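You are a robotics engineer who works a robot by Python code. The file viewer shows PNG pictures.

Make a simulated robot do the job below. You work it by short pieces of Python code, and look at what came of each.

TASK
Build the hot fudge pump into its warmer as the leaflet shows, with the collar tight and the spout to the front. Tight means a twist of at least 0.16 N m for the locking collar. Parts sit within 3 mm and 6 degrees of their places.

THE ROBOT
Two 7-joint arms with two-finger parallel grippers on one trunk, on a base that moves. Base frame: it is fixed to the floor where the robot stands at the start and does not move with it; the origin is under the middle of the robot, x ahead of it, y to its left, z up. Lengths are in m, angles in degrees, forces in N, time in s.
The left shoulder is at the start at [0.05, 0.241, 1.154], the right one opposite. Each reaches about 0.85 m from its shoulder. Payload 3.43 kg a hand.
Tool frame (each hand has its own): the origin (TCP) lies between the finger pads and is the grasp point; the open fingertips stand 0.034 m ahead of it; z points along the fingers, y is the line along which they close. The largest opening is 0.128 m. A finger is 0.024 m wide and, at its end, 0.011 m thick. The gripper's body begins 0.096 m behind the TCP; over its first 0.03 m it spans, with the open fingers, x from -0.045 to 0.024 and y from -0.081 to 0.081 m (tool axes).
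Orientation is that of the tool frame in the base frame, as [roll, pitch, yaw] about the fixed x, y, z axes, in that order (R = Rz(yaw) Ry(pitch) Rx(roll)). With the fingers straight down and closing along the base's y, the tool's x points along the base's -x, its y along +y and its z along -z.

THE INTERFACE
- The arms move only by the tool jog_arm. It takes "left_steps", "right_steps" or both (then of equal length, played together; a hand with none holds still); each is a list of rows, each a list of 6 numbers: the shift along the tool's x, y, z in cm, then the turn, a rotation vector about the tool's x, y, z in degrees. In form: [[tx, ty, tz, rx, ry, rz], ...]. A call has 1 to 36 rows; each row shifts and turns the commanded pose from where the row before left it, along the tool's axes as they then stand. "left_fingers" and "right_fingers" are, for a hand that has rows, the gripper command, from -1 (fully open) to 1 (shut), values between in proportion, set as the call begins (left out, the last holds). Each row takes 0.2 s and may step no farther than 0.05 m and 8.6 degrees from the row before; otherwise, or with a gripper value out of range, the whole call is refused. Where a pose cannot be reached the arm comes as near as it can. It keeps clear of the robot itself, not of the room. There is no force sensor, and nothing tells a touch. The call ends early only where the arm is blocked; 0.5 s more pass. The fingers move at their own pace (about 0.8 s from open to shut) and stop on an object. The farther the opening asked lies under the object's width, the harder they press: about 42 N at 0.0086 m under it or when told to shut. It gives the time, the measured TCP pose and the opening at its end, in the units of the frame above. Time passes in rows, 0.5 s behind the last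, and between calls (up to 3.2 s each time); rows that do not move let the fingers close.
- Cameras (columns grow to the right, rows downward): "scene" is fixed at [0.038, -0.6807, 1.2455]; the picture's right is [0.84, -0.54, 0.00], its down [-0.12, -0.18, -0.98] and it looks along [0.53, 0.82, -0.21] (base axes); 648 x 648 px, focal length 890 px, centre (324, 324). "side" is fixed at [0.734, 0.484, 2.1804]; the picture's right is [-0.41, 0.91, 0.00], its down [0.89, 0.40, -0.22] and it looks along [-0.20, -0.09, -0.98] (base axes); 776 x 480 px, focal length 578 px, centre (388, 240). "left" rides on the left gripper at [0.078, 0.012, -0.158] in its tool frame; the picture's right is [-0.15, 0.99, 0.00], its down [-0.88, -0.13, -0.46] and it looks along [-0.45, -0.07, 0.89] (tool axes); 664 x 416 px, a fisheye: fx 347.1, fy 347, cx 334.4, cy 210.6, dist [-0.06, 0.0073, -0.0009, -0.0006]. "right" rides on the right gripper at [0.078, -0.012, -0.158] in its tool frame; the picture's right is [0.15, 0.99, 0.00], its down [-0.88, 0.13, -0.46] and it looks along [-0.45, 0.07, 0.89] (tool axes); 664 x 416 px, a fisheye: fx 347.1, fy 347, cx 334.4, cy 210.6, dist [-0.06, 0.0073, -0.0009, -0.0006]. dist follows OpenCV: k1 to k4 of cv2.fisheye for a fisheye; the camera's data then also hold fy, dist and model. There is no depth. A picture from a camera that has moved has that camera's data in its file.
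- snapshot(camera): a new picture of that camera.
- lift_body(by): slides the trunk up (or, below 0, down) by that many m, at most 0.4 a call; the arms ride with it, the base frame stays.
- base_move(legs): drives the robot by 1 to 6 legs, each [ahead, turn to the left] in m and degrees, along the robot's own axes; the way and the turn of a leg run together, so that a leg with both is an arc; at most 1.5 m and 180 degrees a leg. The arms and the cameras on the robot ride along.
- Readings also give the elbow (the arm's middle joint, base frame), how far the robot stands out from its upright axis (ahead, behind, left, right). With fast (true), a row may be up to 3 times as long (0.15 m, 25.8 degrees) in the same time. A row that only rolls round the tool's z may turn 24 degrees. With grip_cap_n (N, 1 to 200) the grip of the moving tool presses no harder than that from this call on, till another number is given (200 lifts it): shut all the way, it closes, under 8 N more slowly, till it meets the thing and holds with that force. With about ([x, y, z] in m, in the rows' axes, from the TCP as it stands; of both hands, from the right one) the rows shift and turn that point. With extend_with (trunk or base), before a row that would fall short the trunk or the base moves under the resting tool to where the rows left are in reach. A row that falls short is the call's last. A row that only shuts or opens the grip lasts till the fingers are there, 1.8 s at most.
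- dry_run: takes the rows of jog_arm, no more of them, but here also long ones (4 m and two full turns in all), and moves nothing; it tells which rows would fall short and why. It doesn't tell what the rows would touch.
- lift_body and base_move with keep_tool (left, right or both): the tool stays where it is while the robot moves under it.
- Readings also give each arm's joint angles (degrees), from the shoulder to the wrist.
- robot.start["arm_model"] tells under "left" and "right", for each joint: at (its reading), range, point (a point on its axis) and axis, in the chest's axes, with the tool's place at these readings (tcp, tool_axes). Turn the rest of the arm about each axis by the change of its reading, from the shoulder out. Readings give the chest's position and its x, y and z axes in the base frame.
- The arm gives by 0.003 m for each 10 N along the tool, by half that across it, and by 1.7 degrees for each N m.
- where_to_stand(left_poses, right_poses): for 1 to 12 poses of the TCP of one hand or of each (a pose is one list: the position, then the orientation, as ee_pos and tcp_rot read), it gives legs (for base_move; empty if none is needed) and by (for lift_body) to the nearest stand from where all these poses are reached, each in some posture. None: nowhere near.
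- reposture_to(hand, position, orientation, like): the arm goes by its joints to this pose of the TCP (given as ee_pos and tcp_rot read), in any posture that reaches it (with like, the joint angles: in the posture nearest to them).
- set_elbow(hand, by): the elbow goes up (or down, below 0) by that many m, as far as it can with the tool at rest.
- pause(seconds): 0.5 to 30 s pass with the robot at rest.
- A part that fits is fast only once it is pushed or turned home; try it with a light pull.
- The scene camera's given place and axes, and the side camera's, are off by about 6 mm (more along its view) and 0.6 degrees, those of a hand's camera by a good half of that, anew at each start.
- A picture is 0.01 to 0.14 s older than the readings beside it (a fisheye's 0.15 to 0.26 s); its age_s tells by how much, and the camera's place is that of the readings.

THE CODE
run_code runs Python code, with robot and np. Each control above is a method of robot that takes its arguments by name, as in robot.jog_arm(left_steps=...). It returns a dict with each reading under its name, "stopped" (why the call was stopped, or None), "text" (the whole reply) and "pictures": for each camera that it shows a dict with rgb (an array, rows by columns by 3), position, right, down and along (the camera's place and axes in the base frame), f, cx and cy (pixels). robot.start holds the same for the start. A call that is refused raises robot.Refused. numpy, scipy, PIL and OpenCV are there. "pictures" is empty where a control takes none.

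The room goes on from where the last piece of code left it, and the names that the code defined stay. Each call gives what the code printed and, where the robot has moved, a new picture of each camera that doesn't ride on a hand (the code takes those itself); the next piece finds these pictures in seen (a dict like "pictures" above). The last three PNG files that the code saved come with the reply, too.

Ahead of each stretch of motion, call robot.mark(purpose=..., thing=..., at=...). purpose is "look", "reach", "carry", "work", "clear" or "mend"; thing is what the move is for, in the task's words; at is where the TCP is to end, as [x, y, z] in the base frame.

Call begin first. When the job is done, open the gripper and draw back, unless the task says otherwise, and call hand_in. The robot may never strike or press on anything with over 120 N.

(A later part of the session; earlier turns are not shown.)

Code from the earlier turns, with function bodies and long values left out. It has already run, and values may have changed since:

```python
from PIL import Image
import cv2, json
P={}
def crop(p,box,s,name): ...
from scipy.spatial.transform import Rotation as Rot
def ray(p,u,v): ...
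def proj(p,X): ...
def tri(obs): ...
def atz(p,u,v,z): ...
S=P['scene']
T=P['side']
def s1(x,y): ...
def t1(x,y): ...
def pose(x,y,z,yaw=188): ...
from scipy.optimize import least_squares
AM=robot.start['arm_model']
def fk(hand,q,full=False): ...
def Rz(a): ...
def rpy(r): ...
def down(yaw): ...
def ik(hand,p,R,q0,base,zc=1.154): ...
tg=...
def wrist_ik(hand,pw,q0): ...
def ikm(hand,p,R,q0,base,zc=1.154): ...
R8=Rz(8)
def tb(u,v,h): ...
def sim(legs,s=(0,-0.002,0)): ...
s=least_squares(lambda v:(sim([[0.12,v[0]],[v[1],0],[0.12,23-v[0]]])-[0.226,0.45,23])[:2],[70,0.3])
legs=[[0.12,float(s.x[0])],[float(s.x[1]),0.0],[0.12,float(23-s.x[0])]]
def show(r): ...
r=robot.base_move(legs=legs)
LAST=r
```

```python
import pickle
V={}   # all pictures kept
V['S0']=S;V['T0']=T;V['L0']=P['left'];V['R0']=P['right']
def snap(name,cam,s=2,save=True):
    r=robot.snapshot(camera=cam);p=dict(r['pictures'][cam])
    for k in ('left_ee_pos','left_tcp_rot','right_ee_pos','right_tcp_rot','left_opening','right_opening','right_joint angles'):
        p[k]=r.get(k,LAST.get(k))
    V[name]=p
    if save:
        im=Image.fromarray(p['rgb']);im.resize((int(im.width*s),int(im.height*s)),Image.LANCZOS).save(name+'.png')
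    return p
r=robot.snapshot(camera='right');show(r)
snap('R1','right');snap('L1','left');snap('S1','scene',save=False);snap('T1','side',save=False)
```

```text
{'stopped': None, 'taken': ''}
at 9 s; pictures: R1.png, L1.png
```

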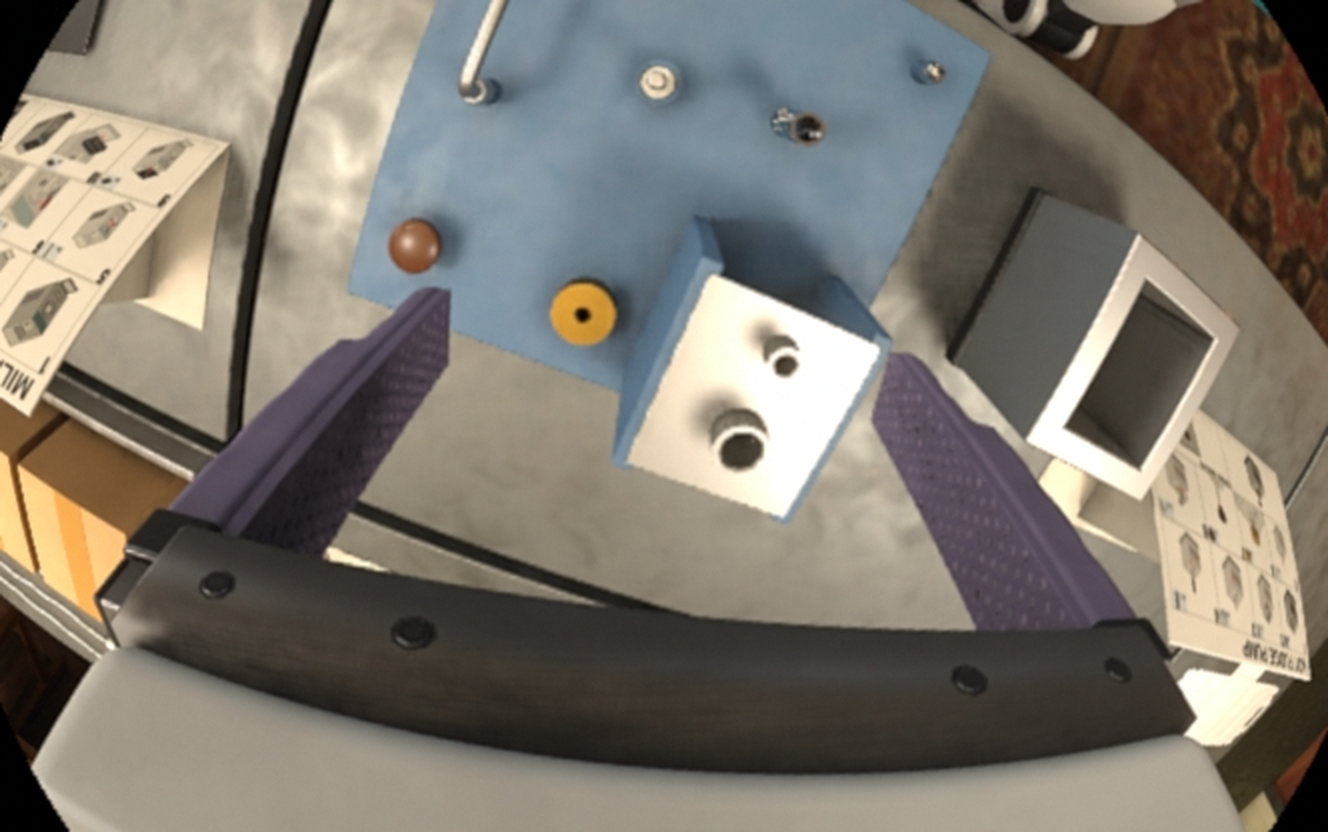

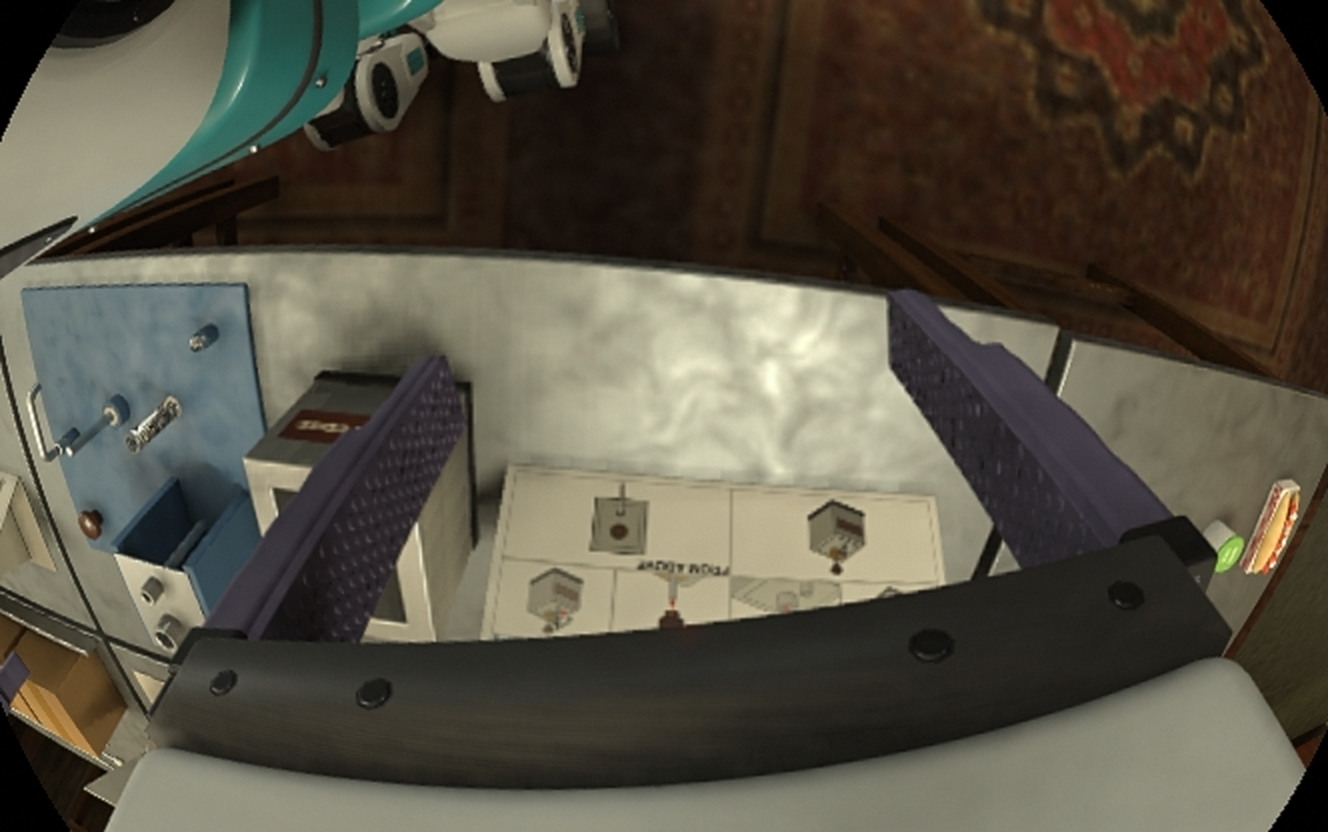

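```python
L1=V['L1']
def camR(p): return np.array([p['right'],p['down'],p['along']]).T
def toolpose(p,h): return np.array(p[h+'_ee_pos']),rpy(p[h+'_tcp_rot'])
HE={}
for h,n in (('left','L1'),('right','R1')):
    t,R=toolpose(V[n],h);HE[h]=(R.T@(V[n]['position']-t),R.T@camR(V[n]));print(h,HE[h])
def fake(h,t,R):
    p={k:v for k,v in V['L1' if h=='left' else 'R1'].items() if k!='rgb'}
    C=R@HE[h][1];p['position']=t+R@HE[h][0];p['right'],p['down'],p['along']=C.T;return p
bR=atz(L1,510/2,466/2,0.777);bL=atz(L1,937/2,496/2,0.777);print(bR,bL)
tR=np.array([0.771,0.745,1.028]);tL=tR+bL-bR
mask=np.zeros((416,664),np.uint8)
for poly in ([(443,355),(470,410),(358,640),(190,632),(345,430),(420,362)],[(890,290),(925,292),(1000,345),(1190,517),(1025,570),(890,365)],[(0,760),(190,632),(358,640),(640,630),(900,595),(1150,535),(1190,517),(1328,640),(1328,832),(0,832)]):
    cv2.fillPoly(mask,[(np.array(poly)/2).astype(np.int32)],1)
mask[:3]=1;mask[:,:15]=1;mask[:,-15:]=1
from scipy.ndimage import distance_transform_edt,map_coordinates
sd=distance_transform_edt(mask==0)-distance_transform_edt(mask==1)
def sdist(uv):
    c=np.clip(uv,[0,0],[663,415]);return map_coordinates(sd,[c[:,1],c[:,0]],order=1)-np.linalg.norm(uv-c,axis=1)
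def lp(a,b): return bR+a*(bL-bR)+b*(tR-bR)
leaf=np.array([lp(a,b) for a in (0.05,0.2,0.4,0.6,0.8,0.95) for b in (0.3,0.55,0.85)])
wp=np.array([[0.657,0.617,z] for z in (0.93,0.97,1.02,1.07)]+[[0.598,0.609,0.95],[0.55,0.60,0.97]])
base=(0.2240,0.4542,21.9)
t0,R0=toolpose(L1,'left')
def cost(x):
    t=x[:3];R=Rot.from_rotvec(x[3:]).as_matrix()@R0;p=fake('left',t,R)
    c=np.sum(np.maximum(0,6-sdist(proj(p,leaf))))*0.3+np.sum(np.maximum(0,12-sdist(proj(p,wp))))*0.5
    c+=100*np.linalg.norm(p['position']-lp(0.5,0.55))+100*np.linalg.norm(p['position']-wp[1])+5*np.linalg.norm(x[3:])
    pts=np.array([t+R@[0,s*0.08,z] for s in (-1,1) for z in (0.034,-0.1,-0.16)])
    c+=3000*np.sum(np.maximum(0,0.22-np.linalg.norm(pts[:,:2]-wp[0,:2],axis=1)))
    n=np.cross(bL-bR,tR-bR);n/=np.linalg.norm(n);n*=np.sign(n[2])
    c+=3000*np.sum(np.maximum(0,0.10-(pts-bR)@n))+3000*np.sum(np.maximum(0,0.9-pts[:,2]))
    return c
from scipy.optimize import minimize
rng=np.random.default_rng(0);res=[]
for i in range(14):
    x0=np.r_[np.array([0.52,0.87,1.08])+rng.normal(0,0.04,3),Rot.from_euler('yz',[-45+rng.normal(0,10),-25+rng.normal(0,15)],degrees=True).as_rotvec()]
    s=minimize(cost,x0,method='Nelder-Mead',options=dict(maxfev=1500));res.append((s.fun,s.x))
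res.sort(key=lambda a:a[0])
for f,x in res[:6]:
    R=Rot.from_rotvec(x[3:]).as_matrix()@R0
    q,e,m=ikm('left',x[:3],R,np.array(LAST['left_joint angles']),base,1.207)
    print(round(f,1),x[:3],Rot.from_matrix(R).as_euler('xyz',degrees=True).round(0),q.round(0),round(e,1),round(m))
x=res[0][1];R=Rot.from_rotvec(x[3:]).as_matrix()@R0;p=fake('left',x[:3],R)
im=np.dstack([mask*120]*3).astype(np.uint8)
for u,v in proj(p,leaf): cv2.circle(im,(int(u),int(v)),3,(255,255,0),-1)
for u,v in proj(p,wp): cv2.circle(im,(int(u),int(v)),3,(255,0,0),-1)
Image.fromarray(im).save('c1.png')
```

```text
left (array([ 0.0776,  0.0126, -0.158 ]), array([[-0.1451, -0.8797, -0.453 ],
       [ 0.9894, -0.1283, -0.0678],
       [ 0.0016, -0.458 ,  0.8889]]))
right (array([ 0.0764, -0.0117, -0.1585]), array([[ 0.1465, -0.8798, -0.4523],
       [ 0.9892,  0.1305,  0.0665],
       [ 0.0006, -0.4571,  0.8893]]))
[0.63   0.7206 0.777 ] [0.5663 1.1488 0.777 ]
77.5 [0.6113 0.9167 1.0804] [-162.   38. -160.] [ -36.  114.   35.  113.  -79.   38. -150.] 0.0 22
78.1 [0.6101 0.9174 1.08  ] [-162.   36. -162.] [ -39.  114.   38.  111.  -76.   41. -154.] 0.0 18
80.2 [0.5962 0.9251 1.0775] [-156.   41. -160.] [ -37.  105.   36.  112.  -72.   38. -165.] 0.0 7
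81.6 [0.5788 0.9131 1.0489] [-163.   39. -174.] [ -63.  100.   63.  114.  -78.   47. -172.] 0.2 0
82.6 [0.576  0.9347 1.0568] [-158.   46. -169.] [ -66.   95.   66.  116.  -80.   40. -172.] 15.3 0
85.7 [0.5429 0.8966 1.0653] [-154.   52. -176.] [   5.   69.    9.  126.  -90.   61. -172.] 46.8 0
at 9 s; pictures: c1.png
```

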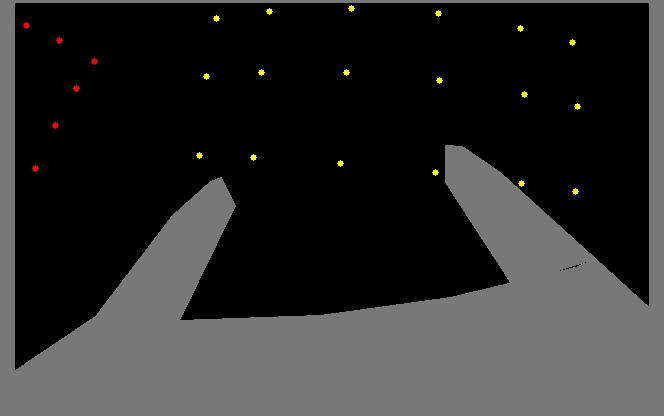

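```python
for h,n in (('left','L0'),('right','R0')):
    t,R=toolpose(robot.start,h);p=robot.start['pictures'].get(h,V[n]);HE[h]=(R.T@(V[n]['position']-t),R.T@camR(V[n]));print(h,HE[h])
yy,xx=np.mgrid[:416,:664];mask[np.hypot(xx-334,yy-210)>343]=1
sd=distance_transform_edt(mask==0)-distance_transform_edt(mask==1)
res=[]
for i in range(12):
    x0=np.r_[np.array([0.59,0.89,1.08])+rng.normal(0,0.025,3),Rot.from_euler('yz',[-45+rng.normal(0,8),-25+rng.normal(0,12)],degrees=True).as_rotvec()]
    s=minimize(cost,x0,method='Nelder-Mead',options=dict(maxfev=1500));res.append((s.fun,s.x))
res.sort(key=lambda a:a[0])
for f,x in res[:6]:
    R=Rot.from_rotvec(x[3:]).as_matrix()@R0
    q,e,m=ikm('left',x[:3],R,np.array(LAST['left_joint angles']),base,1.207)
    print(round(f,1),x[:3],Rot.from_matrix(R).as_euler('xyz',degrees=True).round(0),q.round(0),round(e,1),round(m))
x=res[0][1];R=Rot.from_rotvec(x[3:]).as_matrix()@R0;p=fake('left',x[:3],R)
im=np.dstack([mask*120]*3).astype(np.uint8)
for u,v in proj(p,leaf): cv2.circle(im,(int(u),int(v)),3,(255,255,0),-1)
for u,v in proj(p,wp): cv2.circle(im,(int(u),int(v)),3,(255,0,0),-1)
Image.fromarray(im).save('c1.png')
def tcp_from_pic(p,h):
    R=camR(p)@HE[h][1].T;R=Rot.from_matrix(R).as_matrix();return np.array(p['position'])-R@HE[h][0],R
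def now(h):
    return tcp_from_pic(robot.snapshot(camera=h)['pictures'][h],h)
def rows_between(t,R,poses):
    rows=[]
    for t2,R2 in poses:
        rows.append([float(a) for a in np.r_[R.T@(t2-t)*100,np.degrees(Rot.from_matrix(R.T@R2).as_rotvec())]]);t,R=t2,R2
    return rows
from scipy.spatial.transform import Slerp
def path(t,R,wps,step=0.035,rstep=7.0,blend=0.0,nmin=1,ease=True):
    # wps: list of (pos,R); corners rounded by blend; eased at the ends
    Ps=[np.array(t,float)]+[np.array(w[0],float) for w in wps];Rs=[R]+[w[1] for w in wps]
    L=[max(np.linalg.norm(Ps[i+1]-Ps[i])/step,np.degrees(Rot.from_matrix(Rs[i].T@Rs[i+1]).magnitude())/rstep,1e-6) for i in range(len(wps))]
    s=np.r_[0,np.cumsum(L)];sl=Slerp(s,Rot.from_matrix(np.array(Rs)));Pa=np.array(Ps)
    def pos(a): return np.array([np.interp(a,s,Pa[:,k]) for k in range(3)])
    n=max(nmin,int(np.ceil(s[-1]))+(1 if ease and s[-1]>1.5 else 0))
    w=np.ones(n)
    if ease and n>=3: w[0]=w[-1]=0.5
    a=np.cumsum(w)/w.sum()*s[-1];a[-1]=s[-1];out=[]
    for ai in a:
        b=min(blend/step,ai,s[-1]-ai)
        out.append((np.mean([pos(ai+k) for k in np.linspace(-b,b,9)],0),sl(min(ai,s[-1])).as_matrix()))
    return out
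tl,Rl=now('left');print(tl,Rot.from_matrix(Rl).as_euler('xyz',degrees=True))
rows=rows_between(tl,Rl,path(tl,Rl,[(x[:3],R)]));print(len(rows))
print(robot.dry_run(left_steps=rows)['text'])
```

```text
left (array([ 0.0786,  0.0123, -0.1583]), array([[-0.1467, -0.8808, -0.4502],
       [ 0.9892, -0.1297, -0.0688],
       [ 0.0022, -0.4554,  0.8903]]))
right (array([ 0.0781, -0.011 , -0.1577]), array([[ 0.1463, -0.8803, -0.4515],
       [ 0.9892,  0.1302,  0.0667],
       [ 0.0001, -0.4564,  0.8898]]))
80.5 [0.5929 0.9272 1.0711] [-158.   41. -164.] [ -43.  103.   43.  112.  -74.   40. -168.] 0.0 4
80.7 [0.586  0.929  1.0651] [-155.   45. -162.] [ -43.   98.   41.  115.  -75.   36. -171.] 0.0 1
82.4 [0.5948 0.9159 1.0989] [-164.   35. -164.] [ -35.  112.   40.  112.  -74.   48. -156.] 0.0 16
82.5 [0.5812 0.9261 1.0613] [-159.   42. -169.] [ -66.   98.   67.  114.  -77.   45. -172.] 4.1 0
86.3 [0.5793 0.9212 1.0646] [-150.   43. -163.] [ -66.   96.   67.  114.  -73.   42. -172.] 15.2 0
86.9 [0.518  0.8945 1.0411] [-143.   61. -144.] [ -47.   65.   38.  137. -113.   28. -158.] 0.0 7
[0.3435 0.809  1.1822] [ 179.887     0.0709 -158.0074]
10
every row is in reach
at 9 s; pictures: scene, side, c1.png
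```

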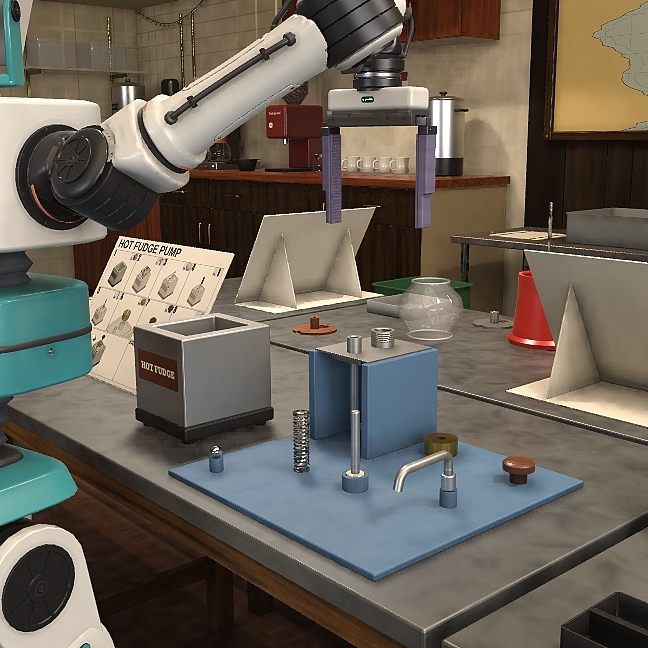

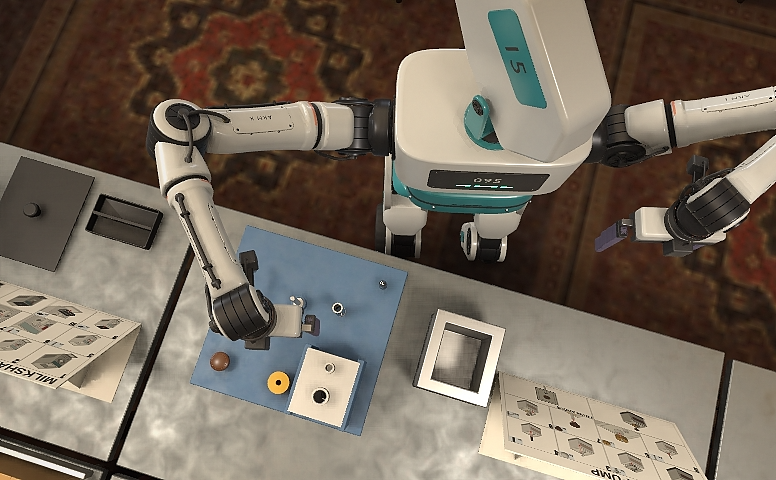

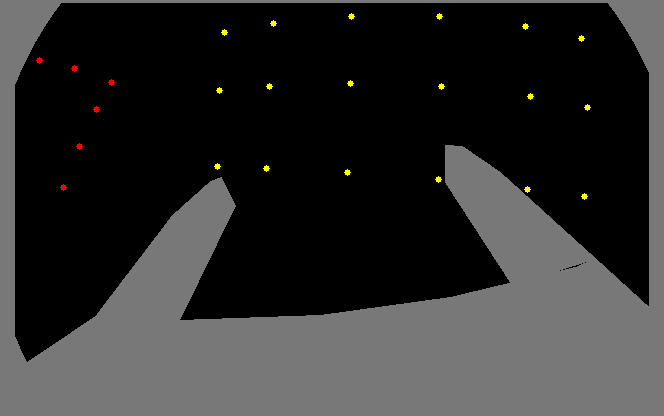

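```python
robot.mark(purpose='look',thing='leaflet',at=[float(a) for a in x[:3]])
r=robot.jog_arm(left_steps=rows);show(r);LAST=r
print(r['pictures'].keys())
p=snap('L2','left')
print(p['position'])
def rect(p,fn,W,H,name):
    a,b=np.meshgrid(np.linspace(0,1,W),np.linspace(0,1,H))
    X=fn(a.ravel()[:,None],b.ravel()[:,None]);uv=proj(p,X).astype(np.float32)
    im=cv2.remap(p['rgb'],uv[:,0].reshape(H,W),uv[:,1].reshape(H,W),cv2.INTER_LANCZOS4)
    if name: Image.fromarray(im).save(name)
    return im
_=rect(p,lambda a,b:lp(1.03-1.06*a,1.03-1.06*b),1600,1100,'c1.png')
```

```text
{'stopped': None, 'clock': 11.9, 'left_ee_pos': [0.5915, 0.9261, 1.0707], 'left_tcp_rot': [-157.9, 41.1, -164.0], 'left_opening': 0.128, 'left_joint angles': [-30.6, 106.7, 26.9, 112.9, -68.6, 35.1, -170.2], 'left_elbow': [0.133, 0.9934, 1.2816], 'right_ee_pos': [0.7429, 0.2729, 1.1675], 'right_tcp_rot': [180.0, -0.1, -158.0], 'right_opening': 0.1279, 'right_joint angles': [-26.1, 123.5, 41.9, 98.5, 121.2, -95.6, 29.4], 'right_elbow': [0.5457, 0.0521, 1.3611], "left joints allow a turn about the tool's z of": [0.0, -360.0], 'trunk travel left (down, up)': [-0.379, 0.022], 'robot x, y, heading': [0.2223, 0.4548, 21.9], 'stands out': [0.568, 0.28, 0.605, 0.565], 'chest position': [0.2257, 0.454, 1.207]}
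dict_keys([])
[0.4247 0.9517 1.1266]
at 12 s; pictures: scene, side, L2.png, c1.png
```

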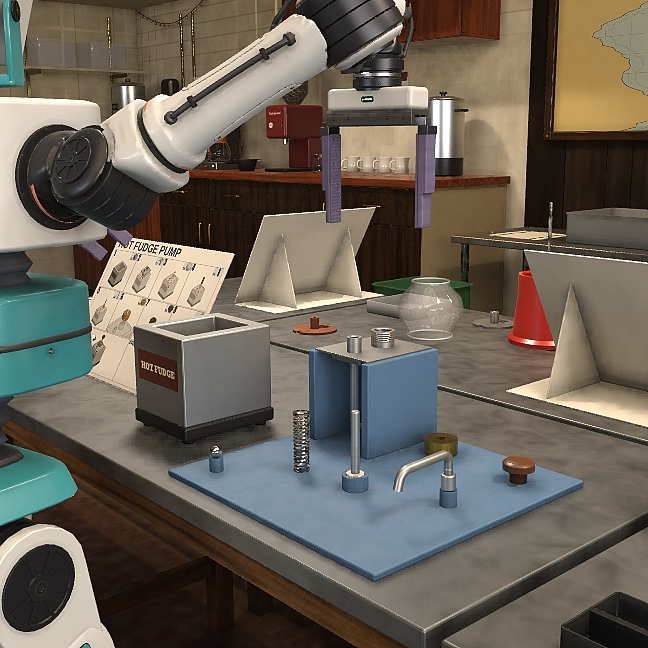

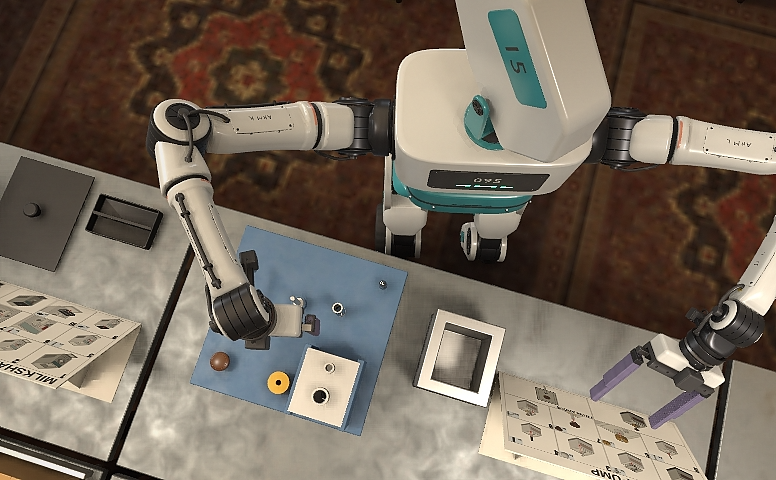

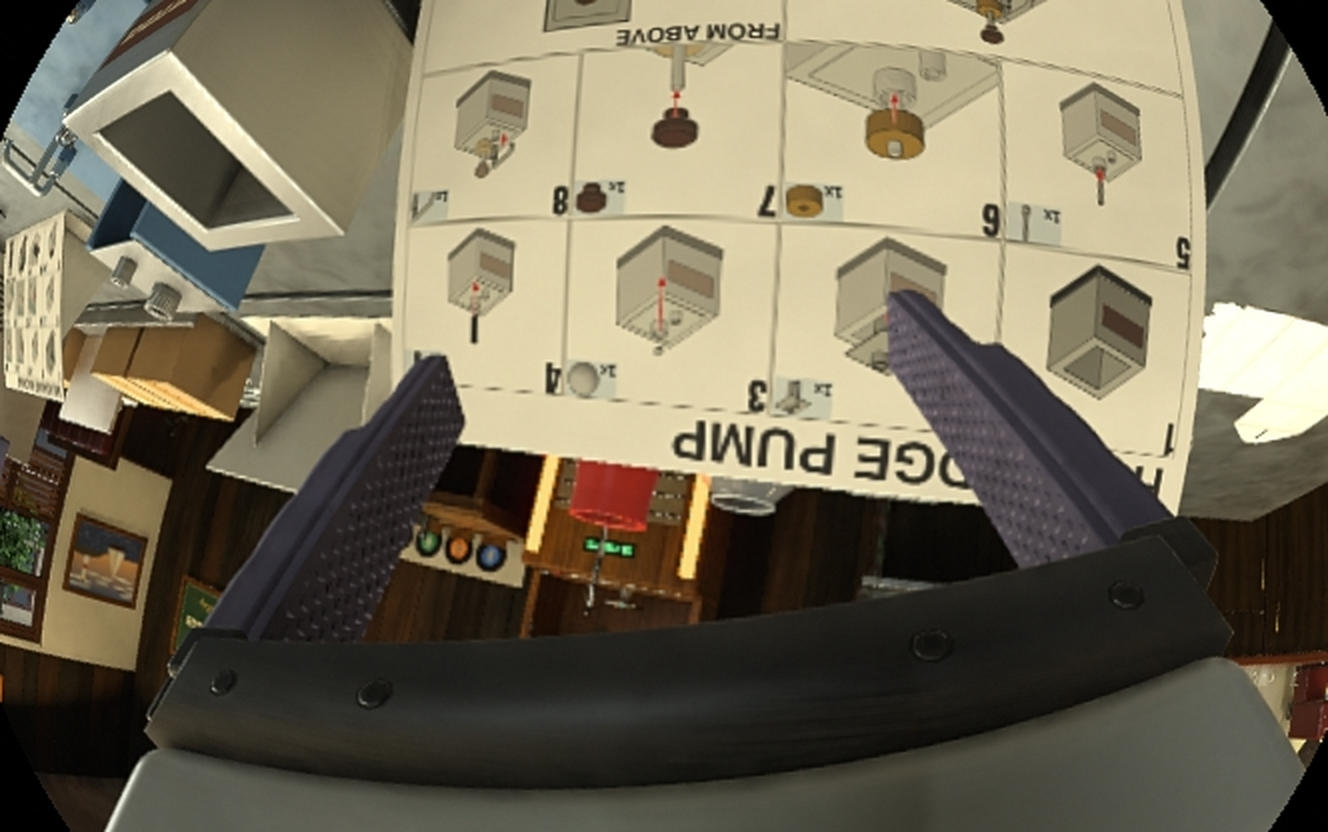

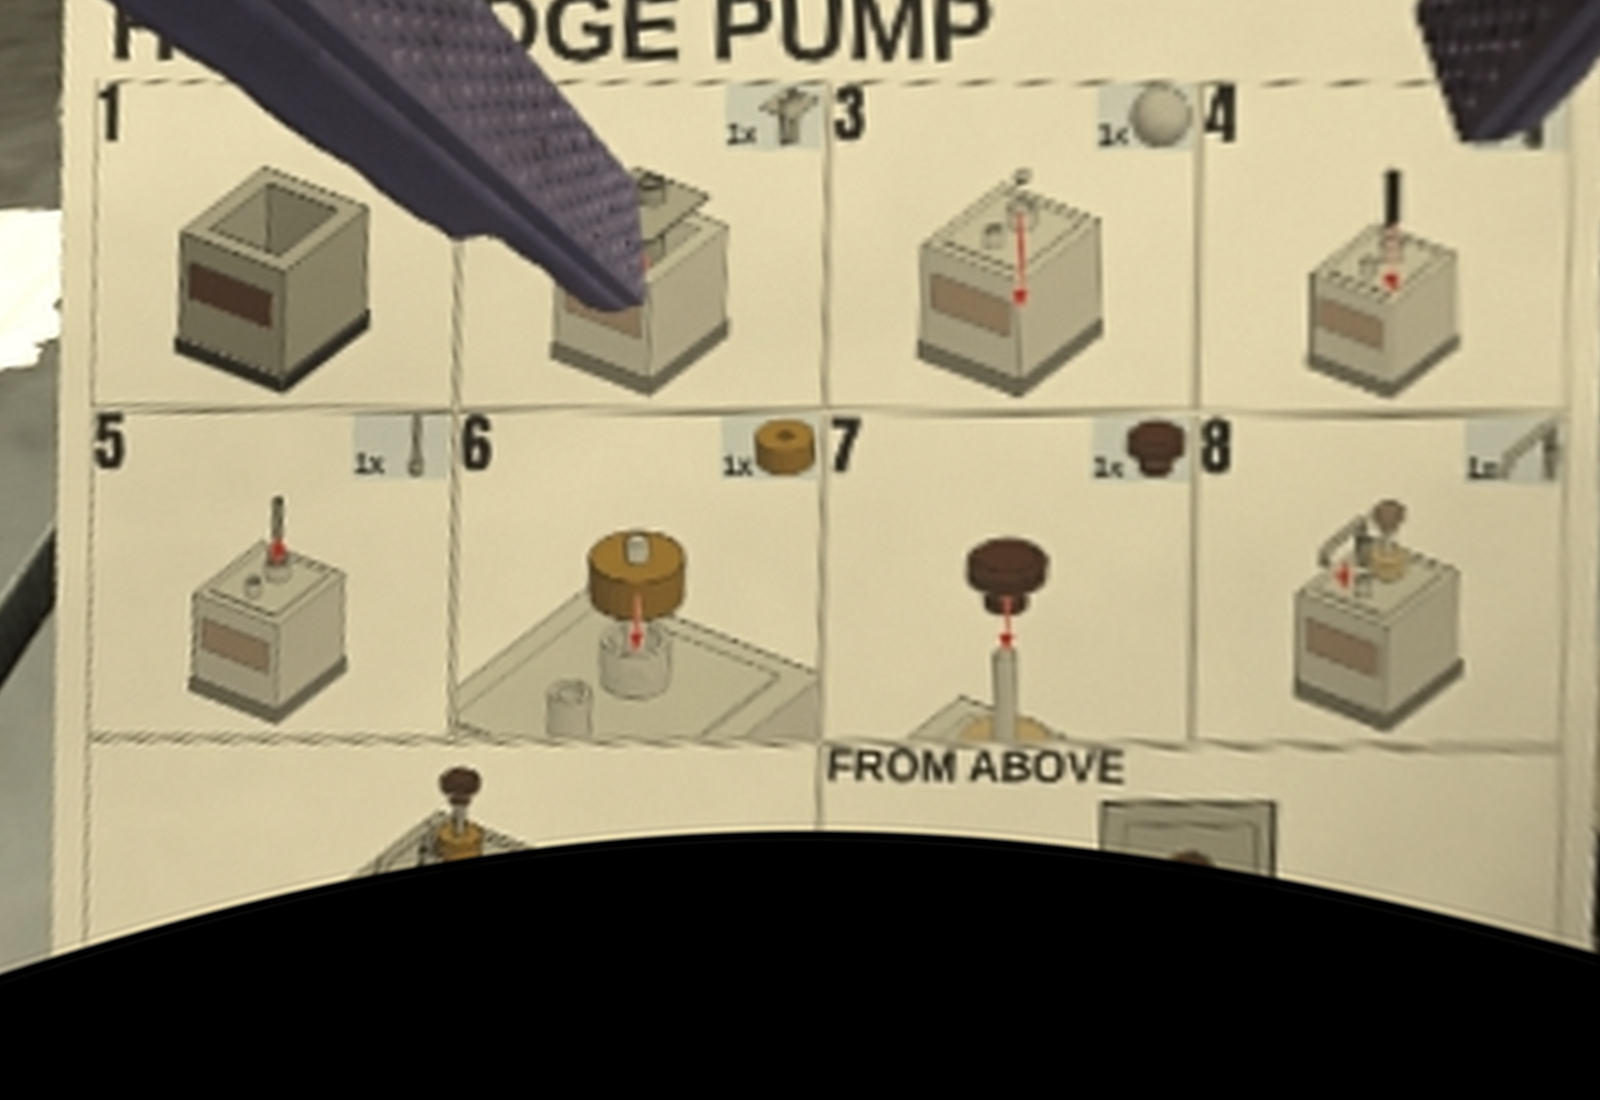

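```python
from PIL import ImageDraw
def zoom(p,box,s,name=None,grid=10,pts=None,gamma=1.0):
    x0,y0,x1,y1=box
    a=(255*(p['rgb']/255.)**gamma).astype(np.uint8)
    im=Image.fromarray(a).crop(box).resize((int((x1-x0)*s),int((y1-y0)*s)),Image.BICUBIC);d=ImageDraw.Draw(im)
    if grid:
        for x in range((x0//grid+1)*grid,x1,grid):
            X=(x+.5-x0)*s;d.line([X,0,X,8],fill=(255,0,0));d.text((X+2,8),str(x),fill=(255,0,0))
        for y in range((y0//grid+1)*grid,y1,grid):
            Y=(y+.5-y0)*s;d.line([0,Y,8,Y],fill=(255,0,0));d.text((9,Y-5),str(y),fill=(255,0,0))
    if pts is not None:
        for u,v in pts:
            X=(u+.5-x0)*s;Y=(v+.5-y0)*s;d.ellipse([X-1.2,Y-1.2,X+1.2,Y+1.2],fill=(0,255,0))
    if name: im.save(name)
    return im
a=rect(V['L1'],lambda a,b:lp(1.03-1.06*a,0.33-0.36*b),1600,380,None)
b=rect(V['L2'],lambda a,b:lp(0.76-0.76*a,0.62-0.34*b),1600,500,None)
Image.fromarray(np.vstack([b,a])).save('c1.png')
zoom(V['R1'],(170,20,480,275),5,'c2.png',gamma=0.8)
zoom(V['L2'],(20,10,190,175),7,'c3.png')
```

```text
at 12 s; pictures: c1.png, c2.png, c3.png
```

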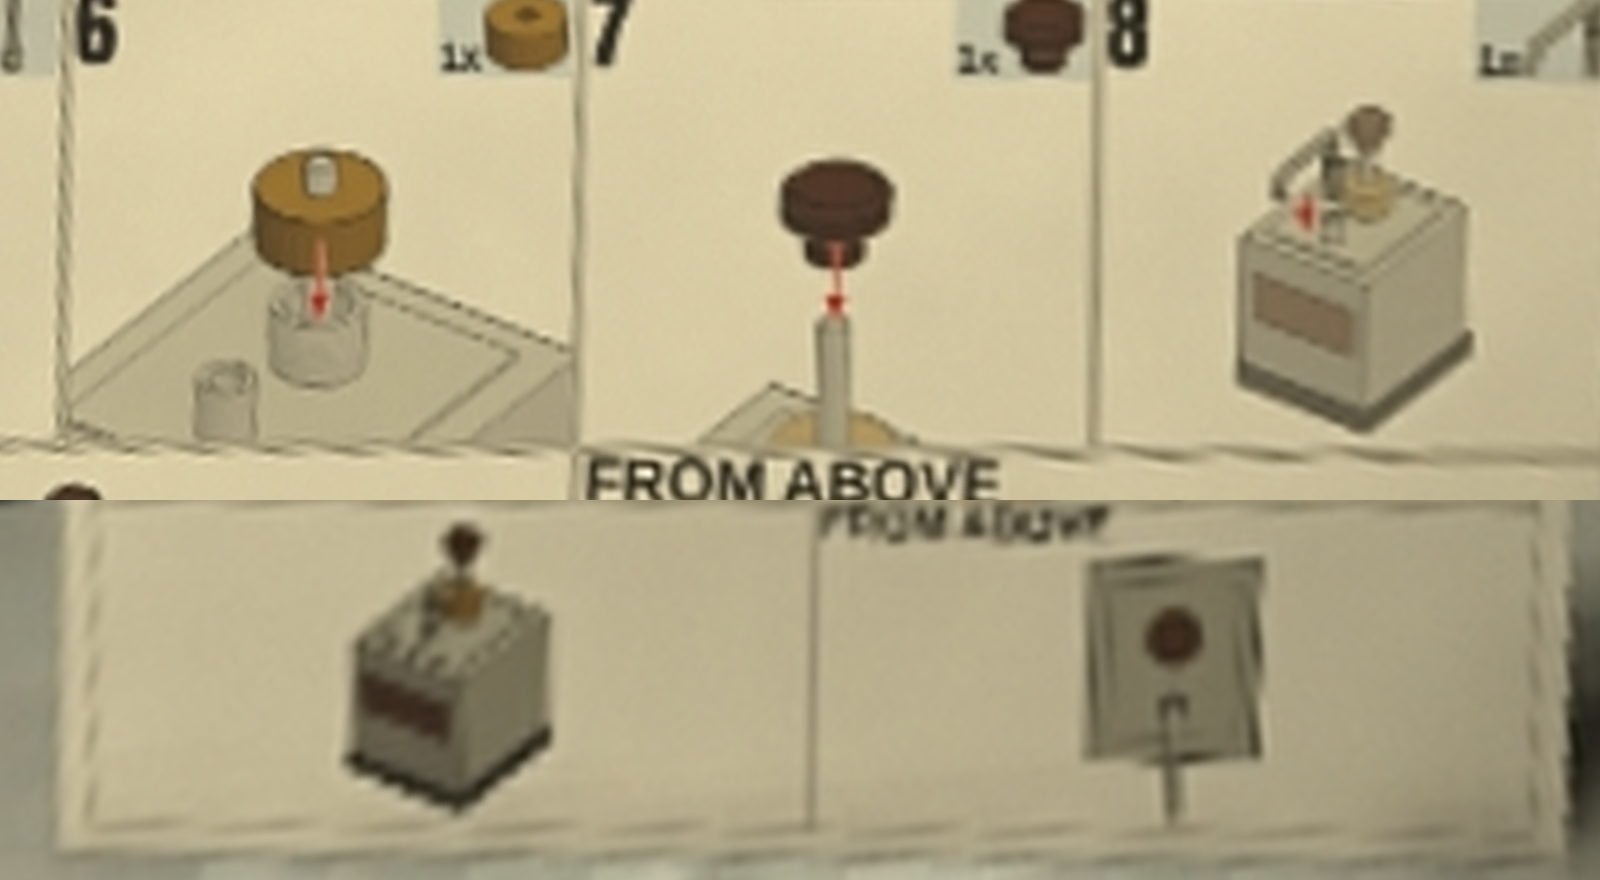

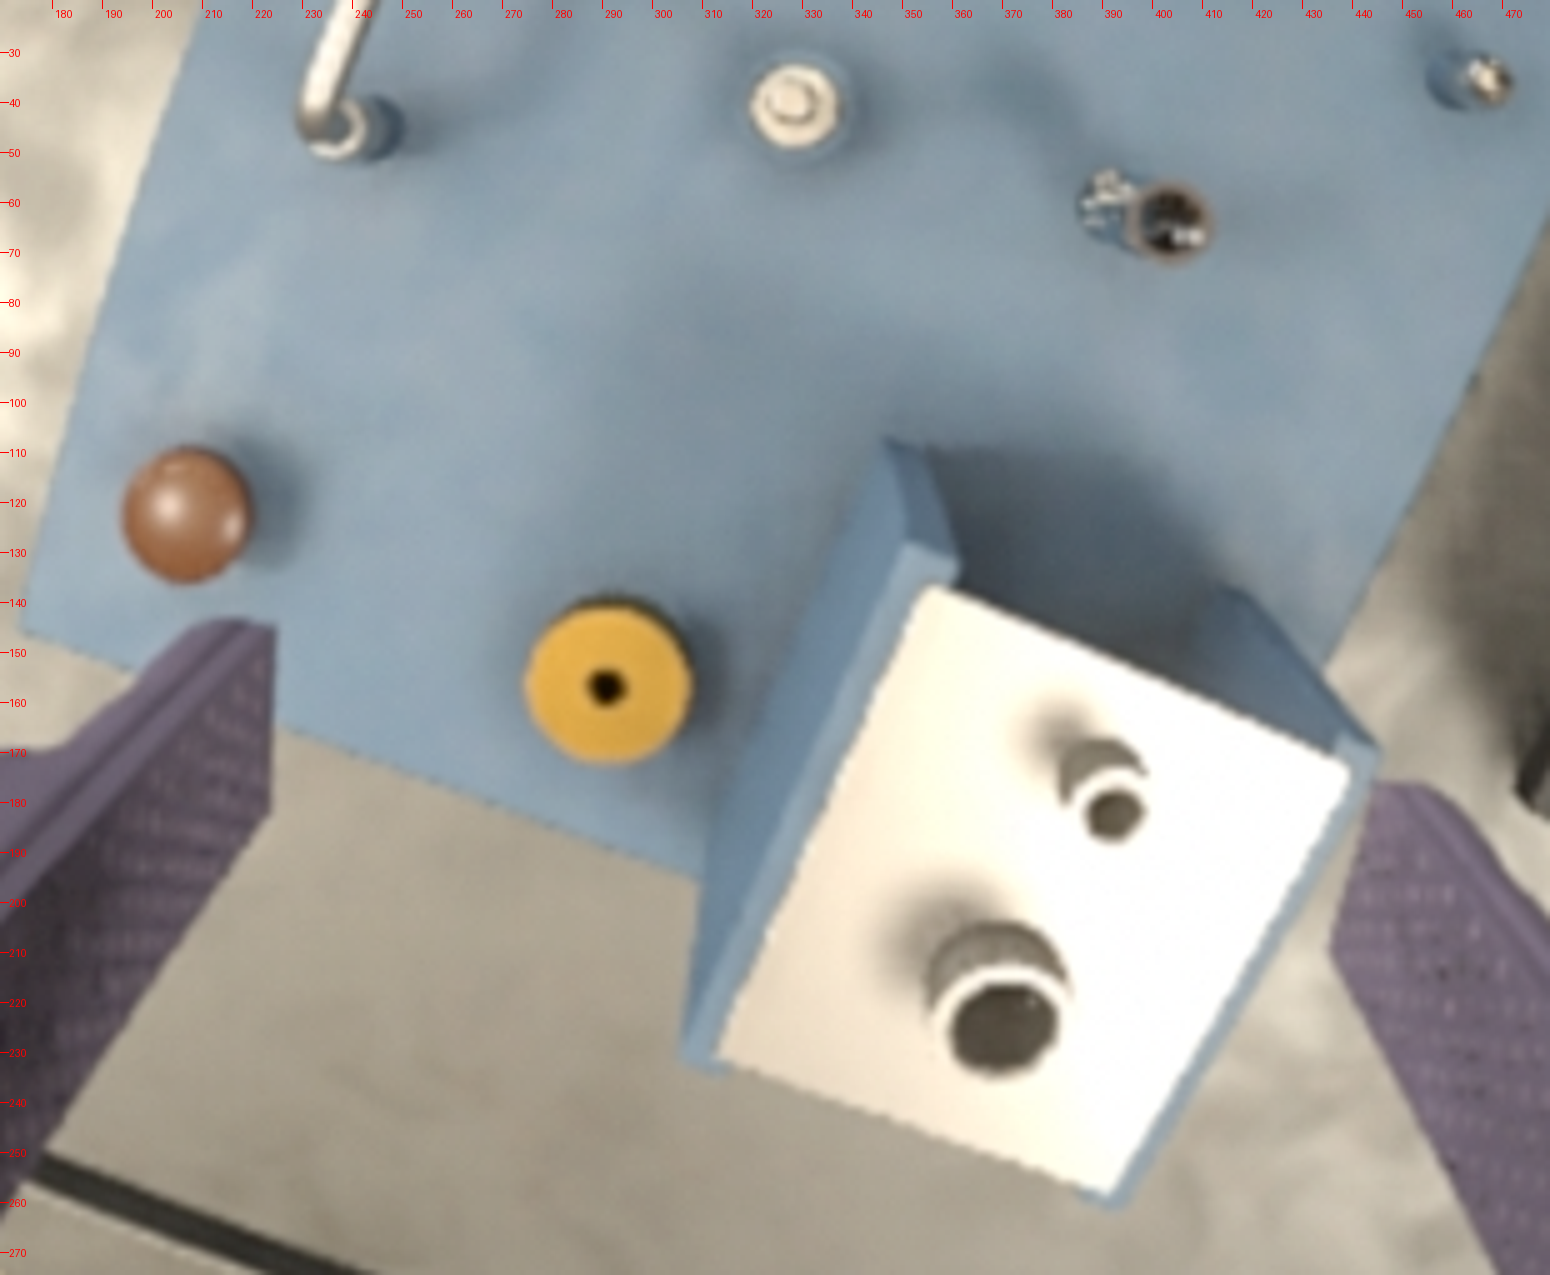

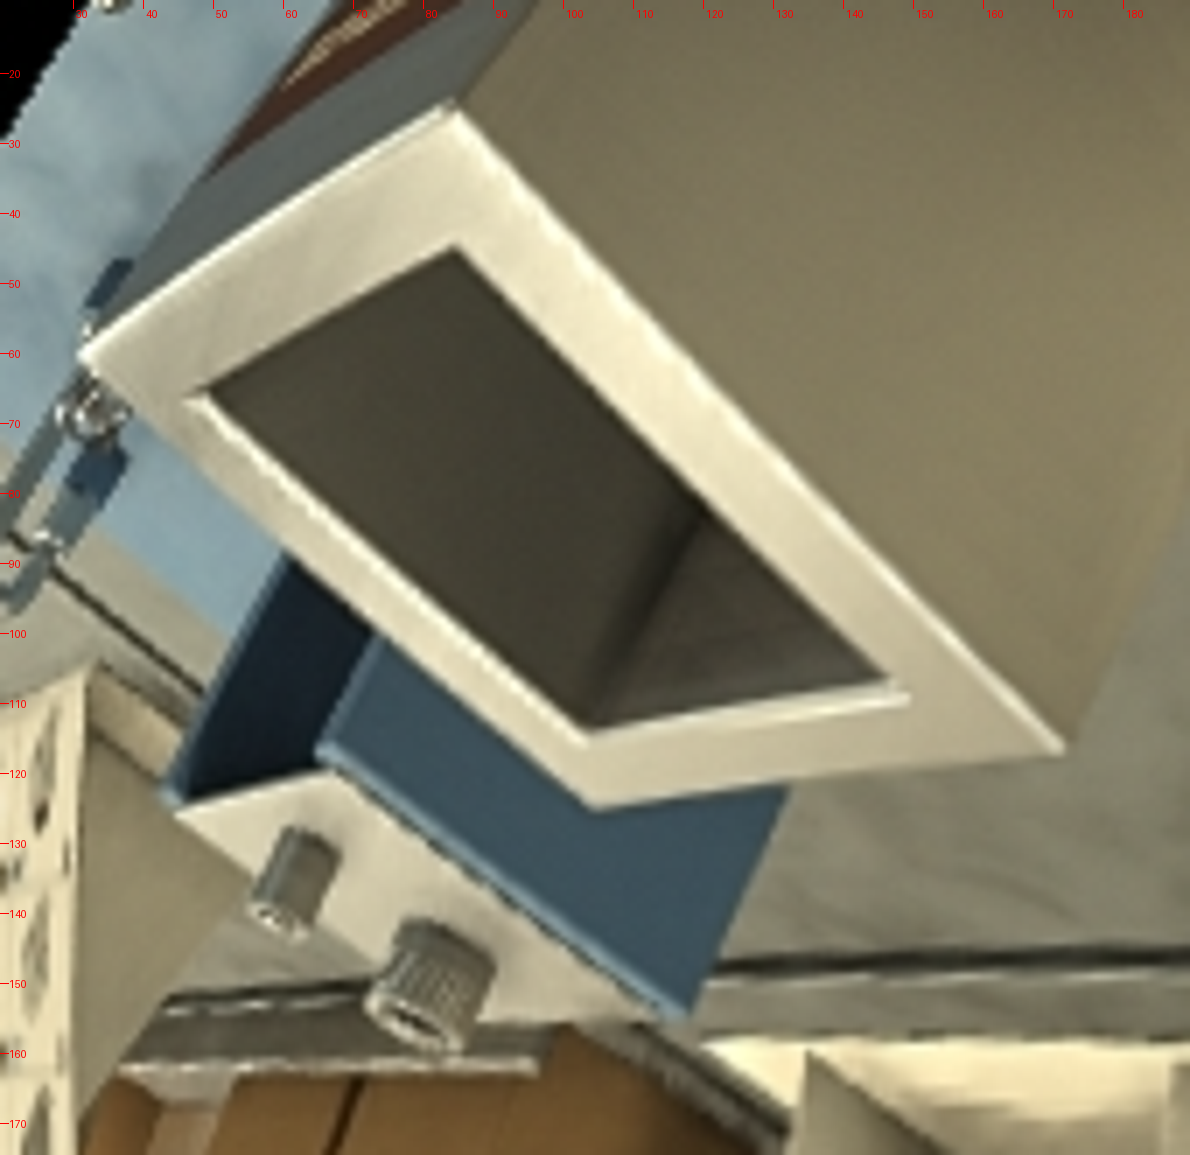

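```python
zoom(V['R1'],(470,80,640,260),7,'c1.png',gamma=0.9)
zoom(V['S1'],(300,180,460,370),7,'c2.png')
zoom(V['T1'],(280,295,520,440),6,'c3.png')
q0=np.array(LAST['right_joint angles'])
q1,e,m=ikm('right',[0.828,0.372,1.07],down(188),np.array([100,45,-95,85,95,-92,50.]),base,1.207);print(q1.round(0),e,m)
for a in np.linspace(0,1,9):
    p_,R_,ps=fk('right',q0+(q1-q0)*a,True);print(round(a,2),(Rz(base[2])@p_+[base[0],base[1],1.207]).round(3),(Rz(base[2])@R_[:,2]).round(2),(Rz(base[2])@ps[3]+[base[0],base[1],1.207]).round(2))
```

```text
[ 114.   45. -110.   80.  107.  -91.   46.] 0.0001524386911211937 24.311943212383852
0.0 [0.74  0.272 1.168] [ 0. -0. -1.] [0.54 0.05 1.36]
0.12 [0.752 0.191 1.16 ] [ 0.02  0.11 -0.99] [0.5  0.   1.33]
0.25 [0.753 0.147 1.123] [ 0.01  0.25 -0.97] [ 0.48 -0.03  1.28]
0.38 [0.757 0.151 1.074] [-0.03  0.39 -0.92] [ 0.49 -0.03  1.23]
0.5 [0.766 0.196 1.033] [-0.11  0.48 -0.87] [ 0.51 -0.02  1.19]
0.62 [0.776 0.262 1.012] [-0.19  0.48 -0.86] [0.56 0.01 1.17]
0.75 [0.786 0.325 1.012] [-0.22  0.39 -0.89] [0.6  0.05 1.18]
0.88 [0.8   0.365 1.03 ] [-0.17  0.22 -0.96] [0.63 0.1  1.23]
1.0 [0.828 0.372 1.07 ] [ 0.  0. -1.] [0.64 0.14 1.3 ]
at 12 s; pictures: c1.png, c2.png, c3.png
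```

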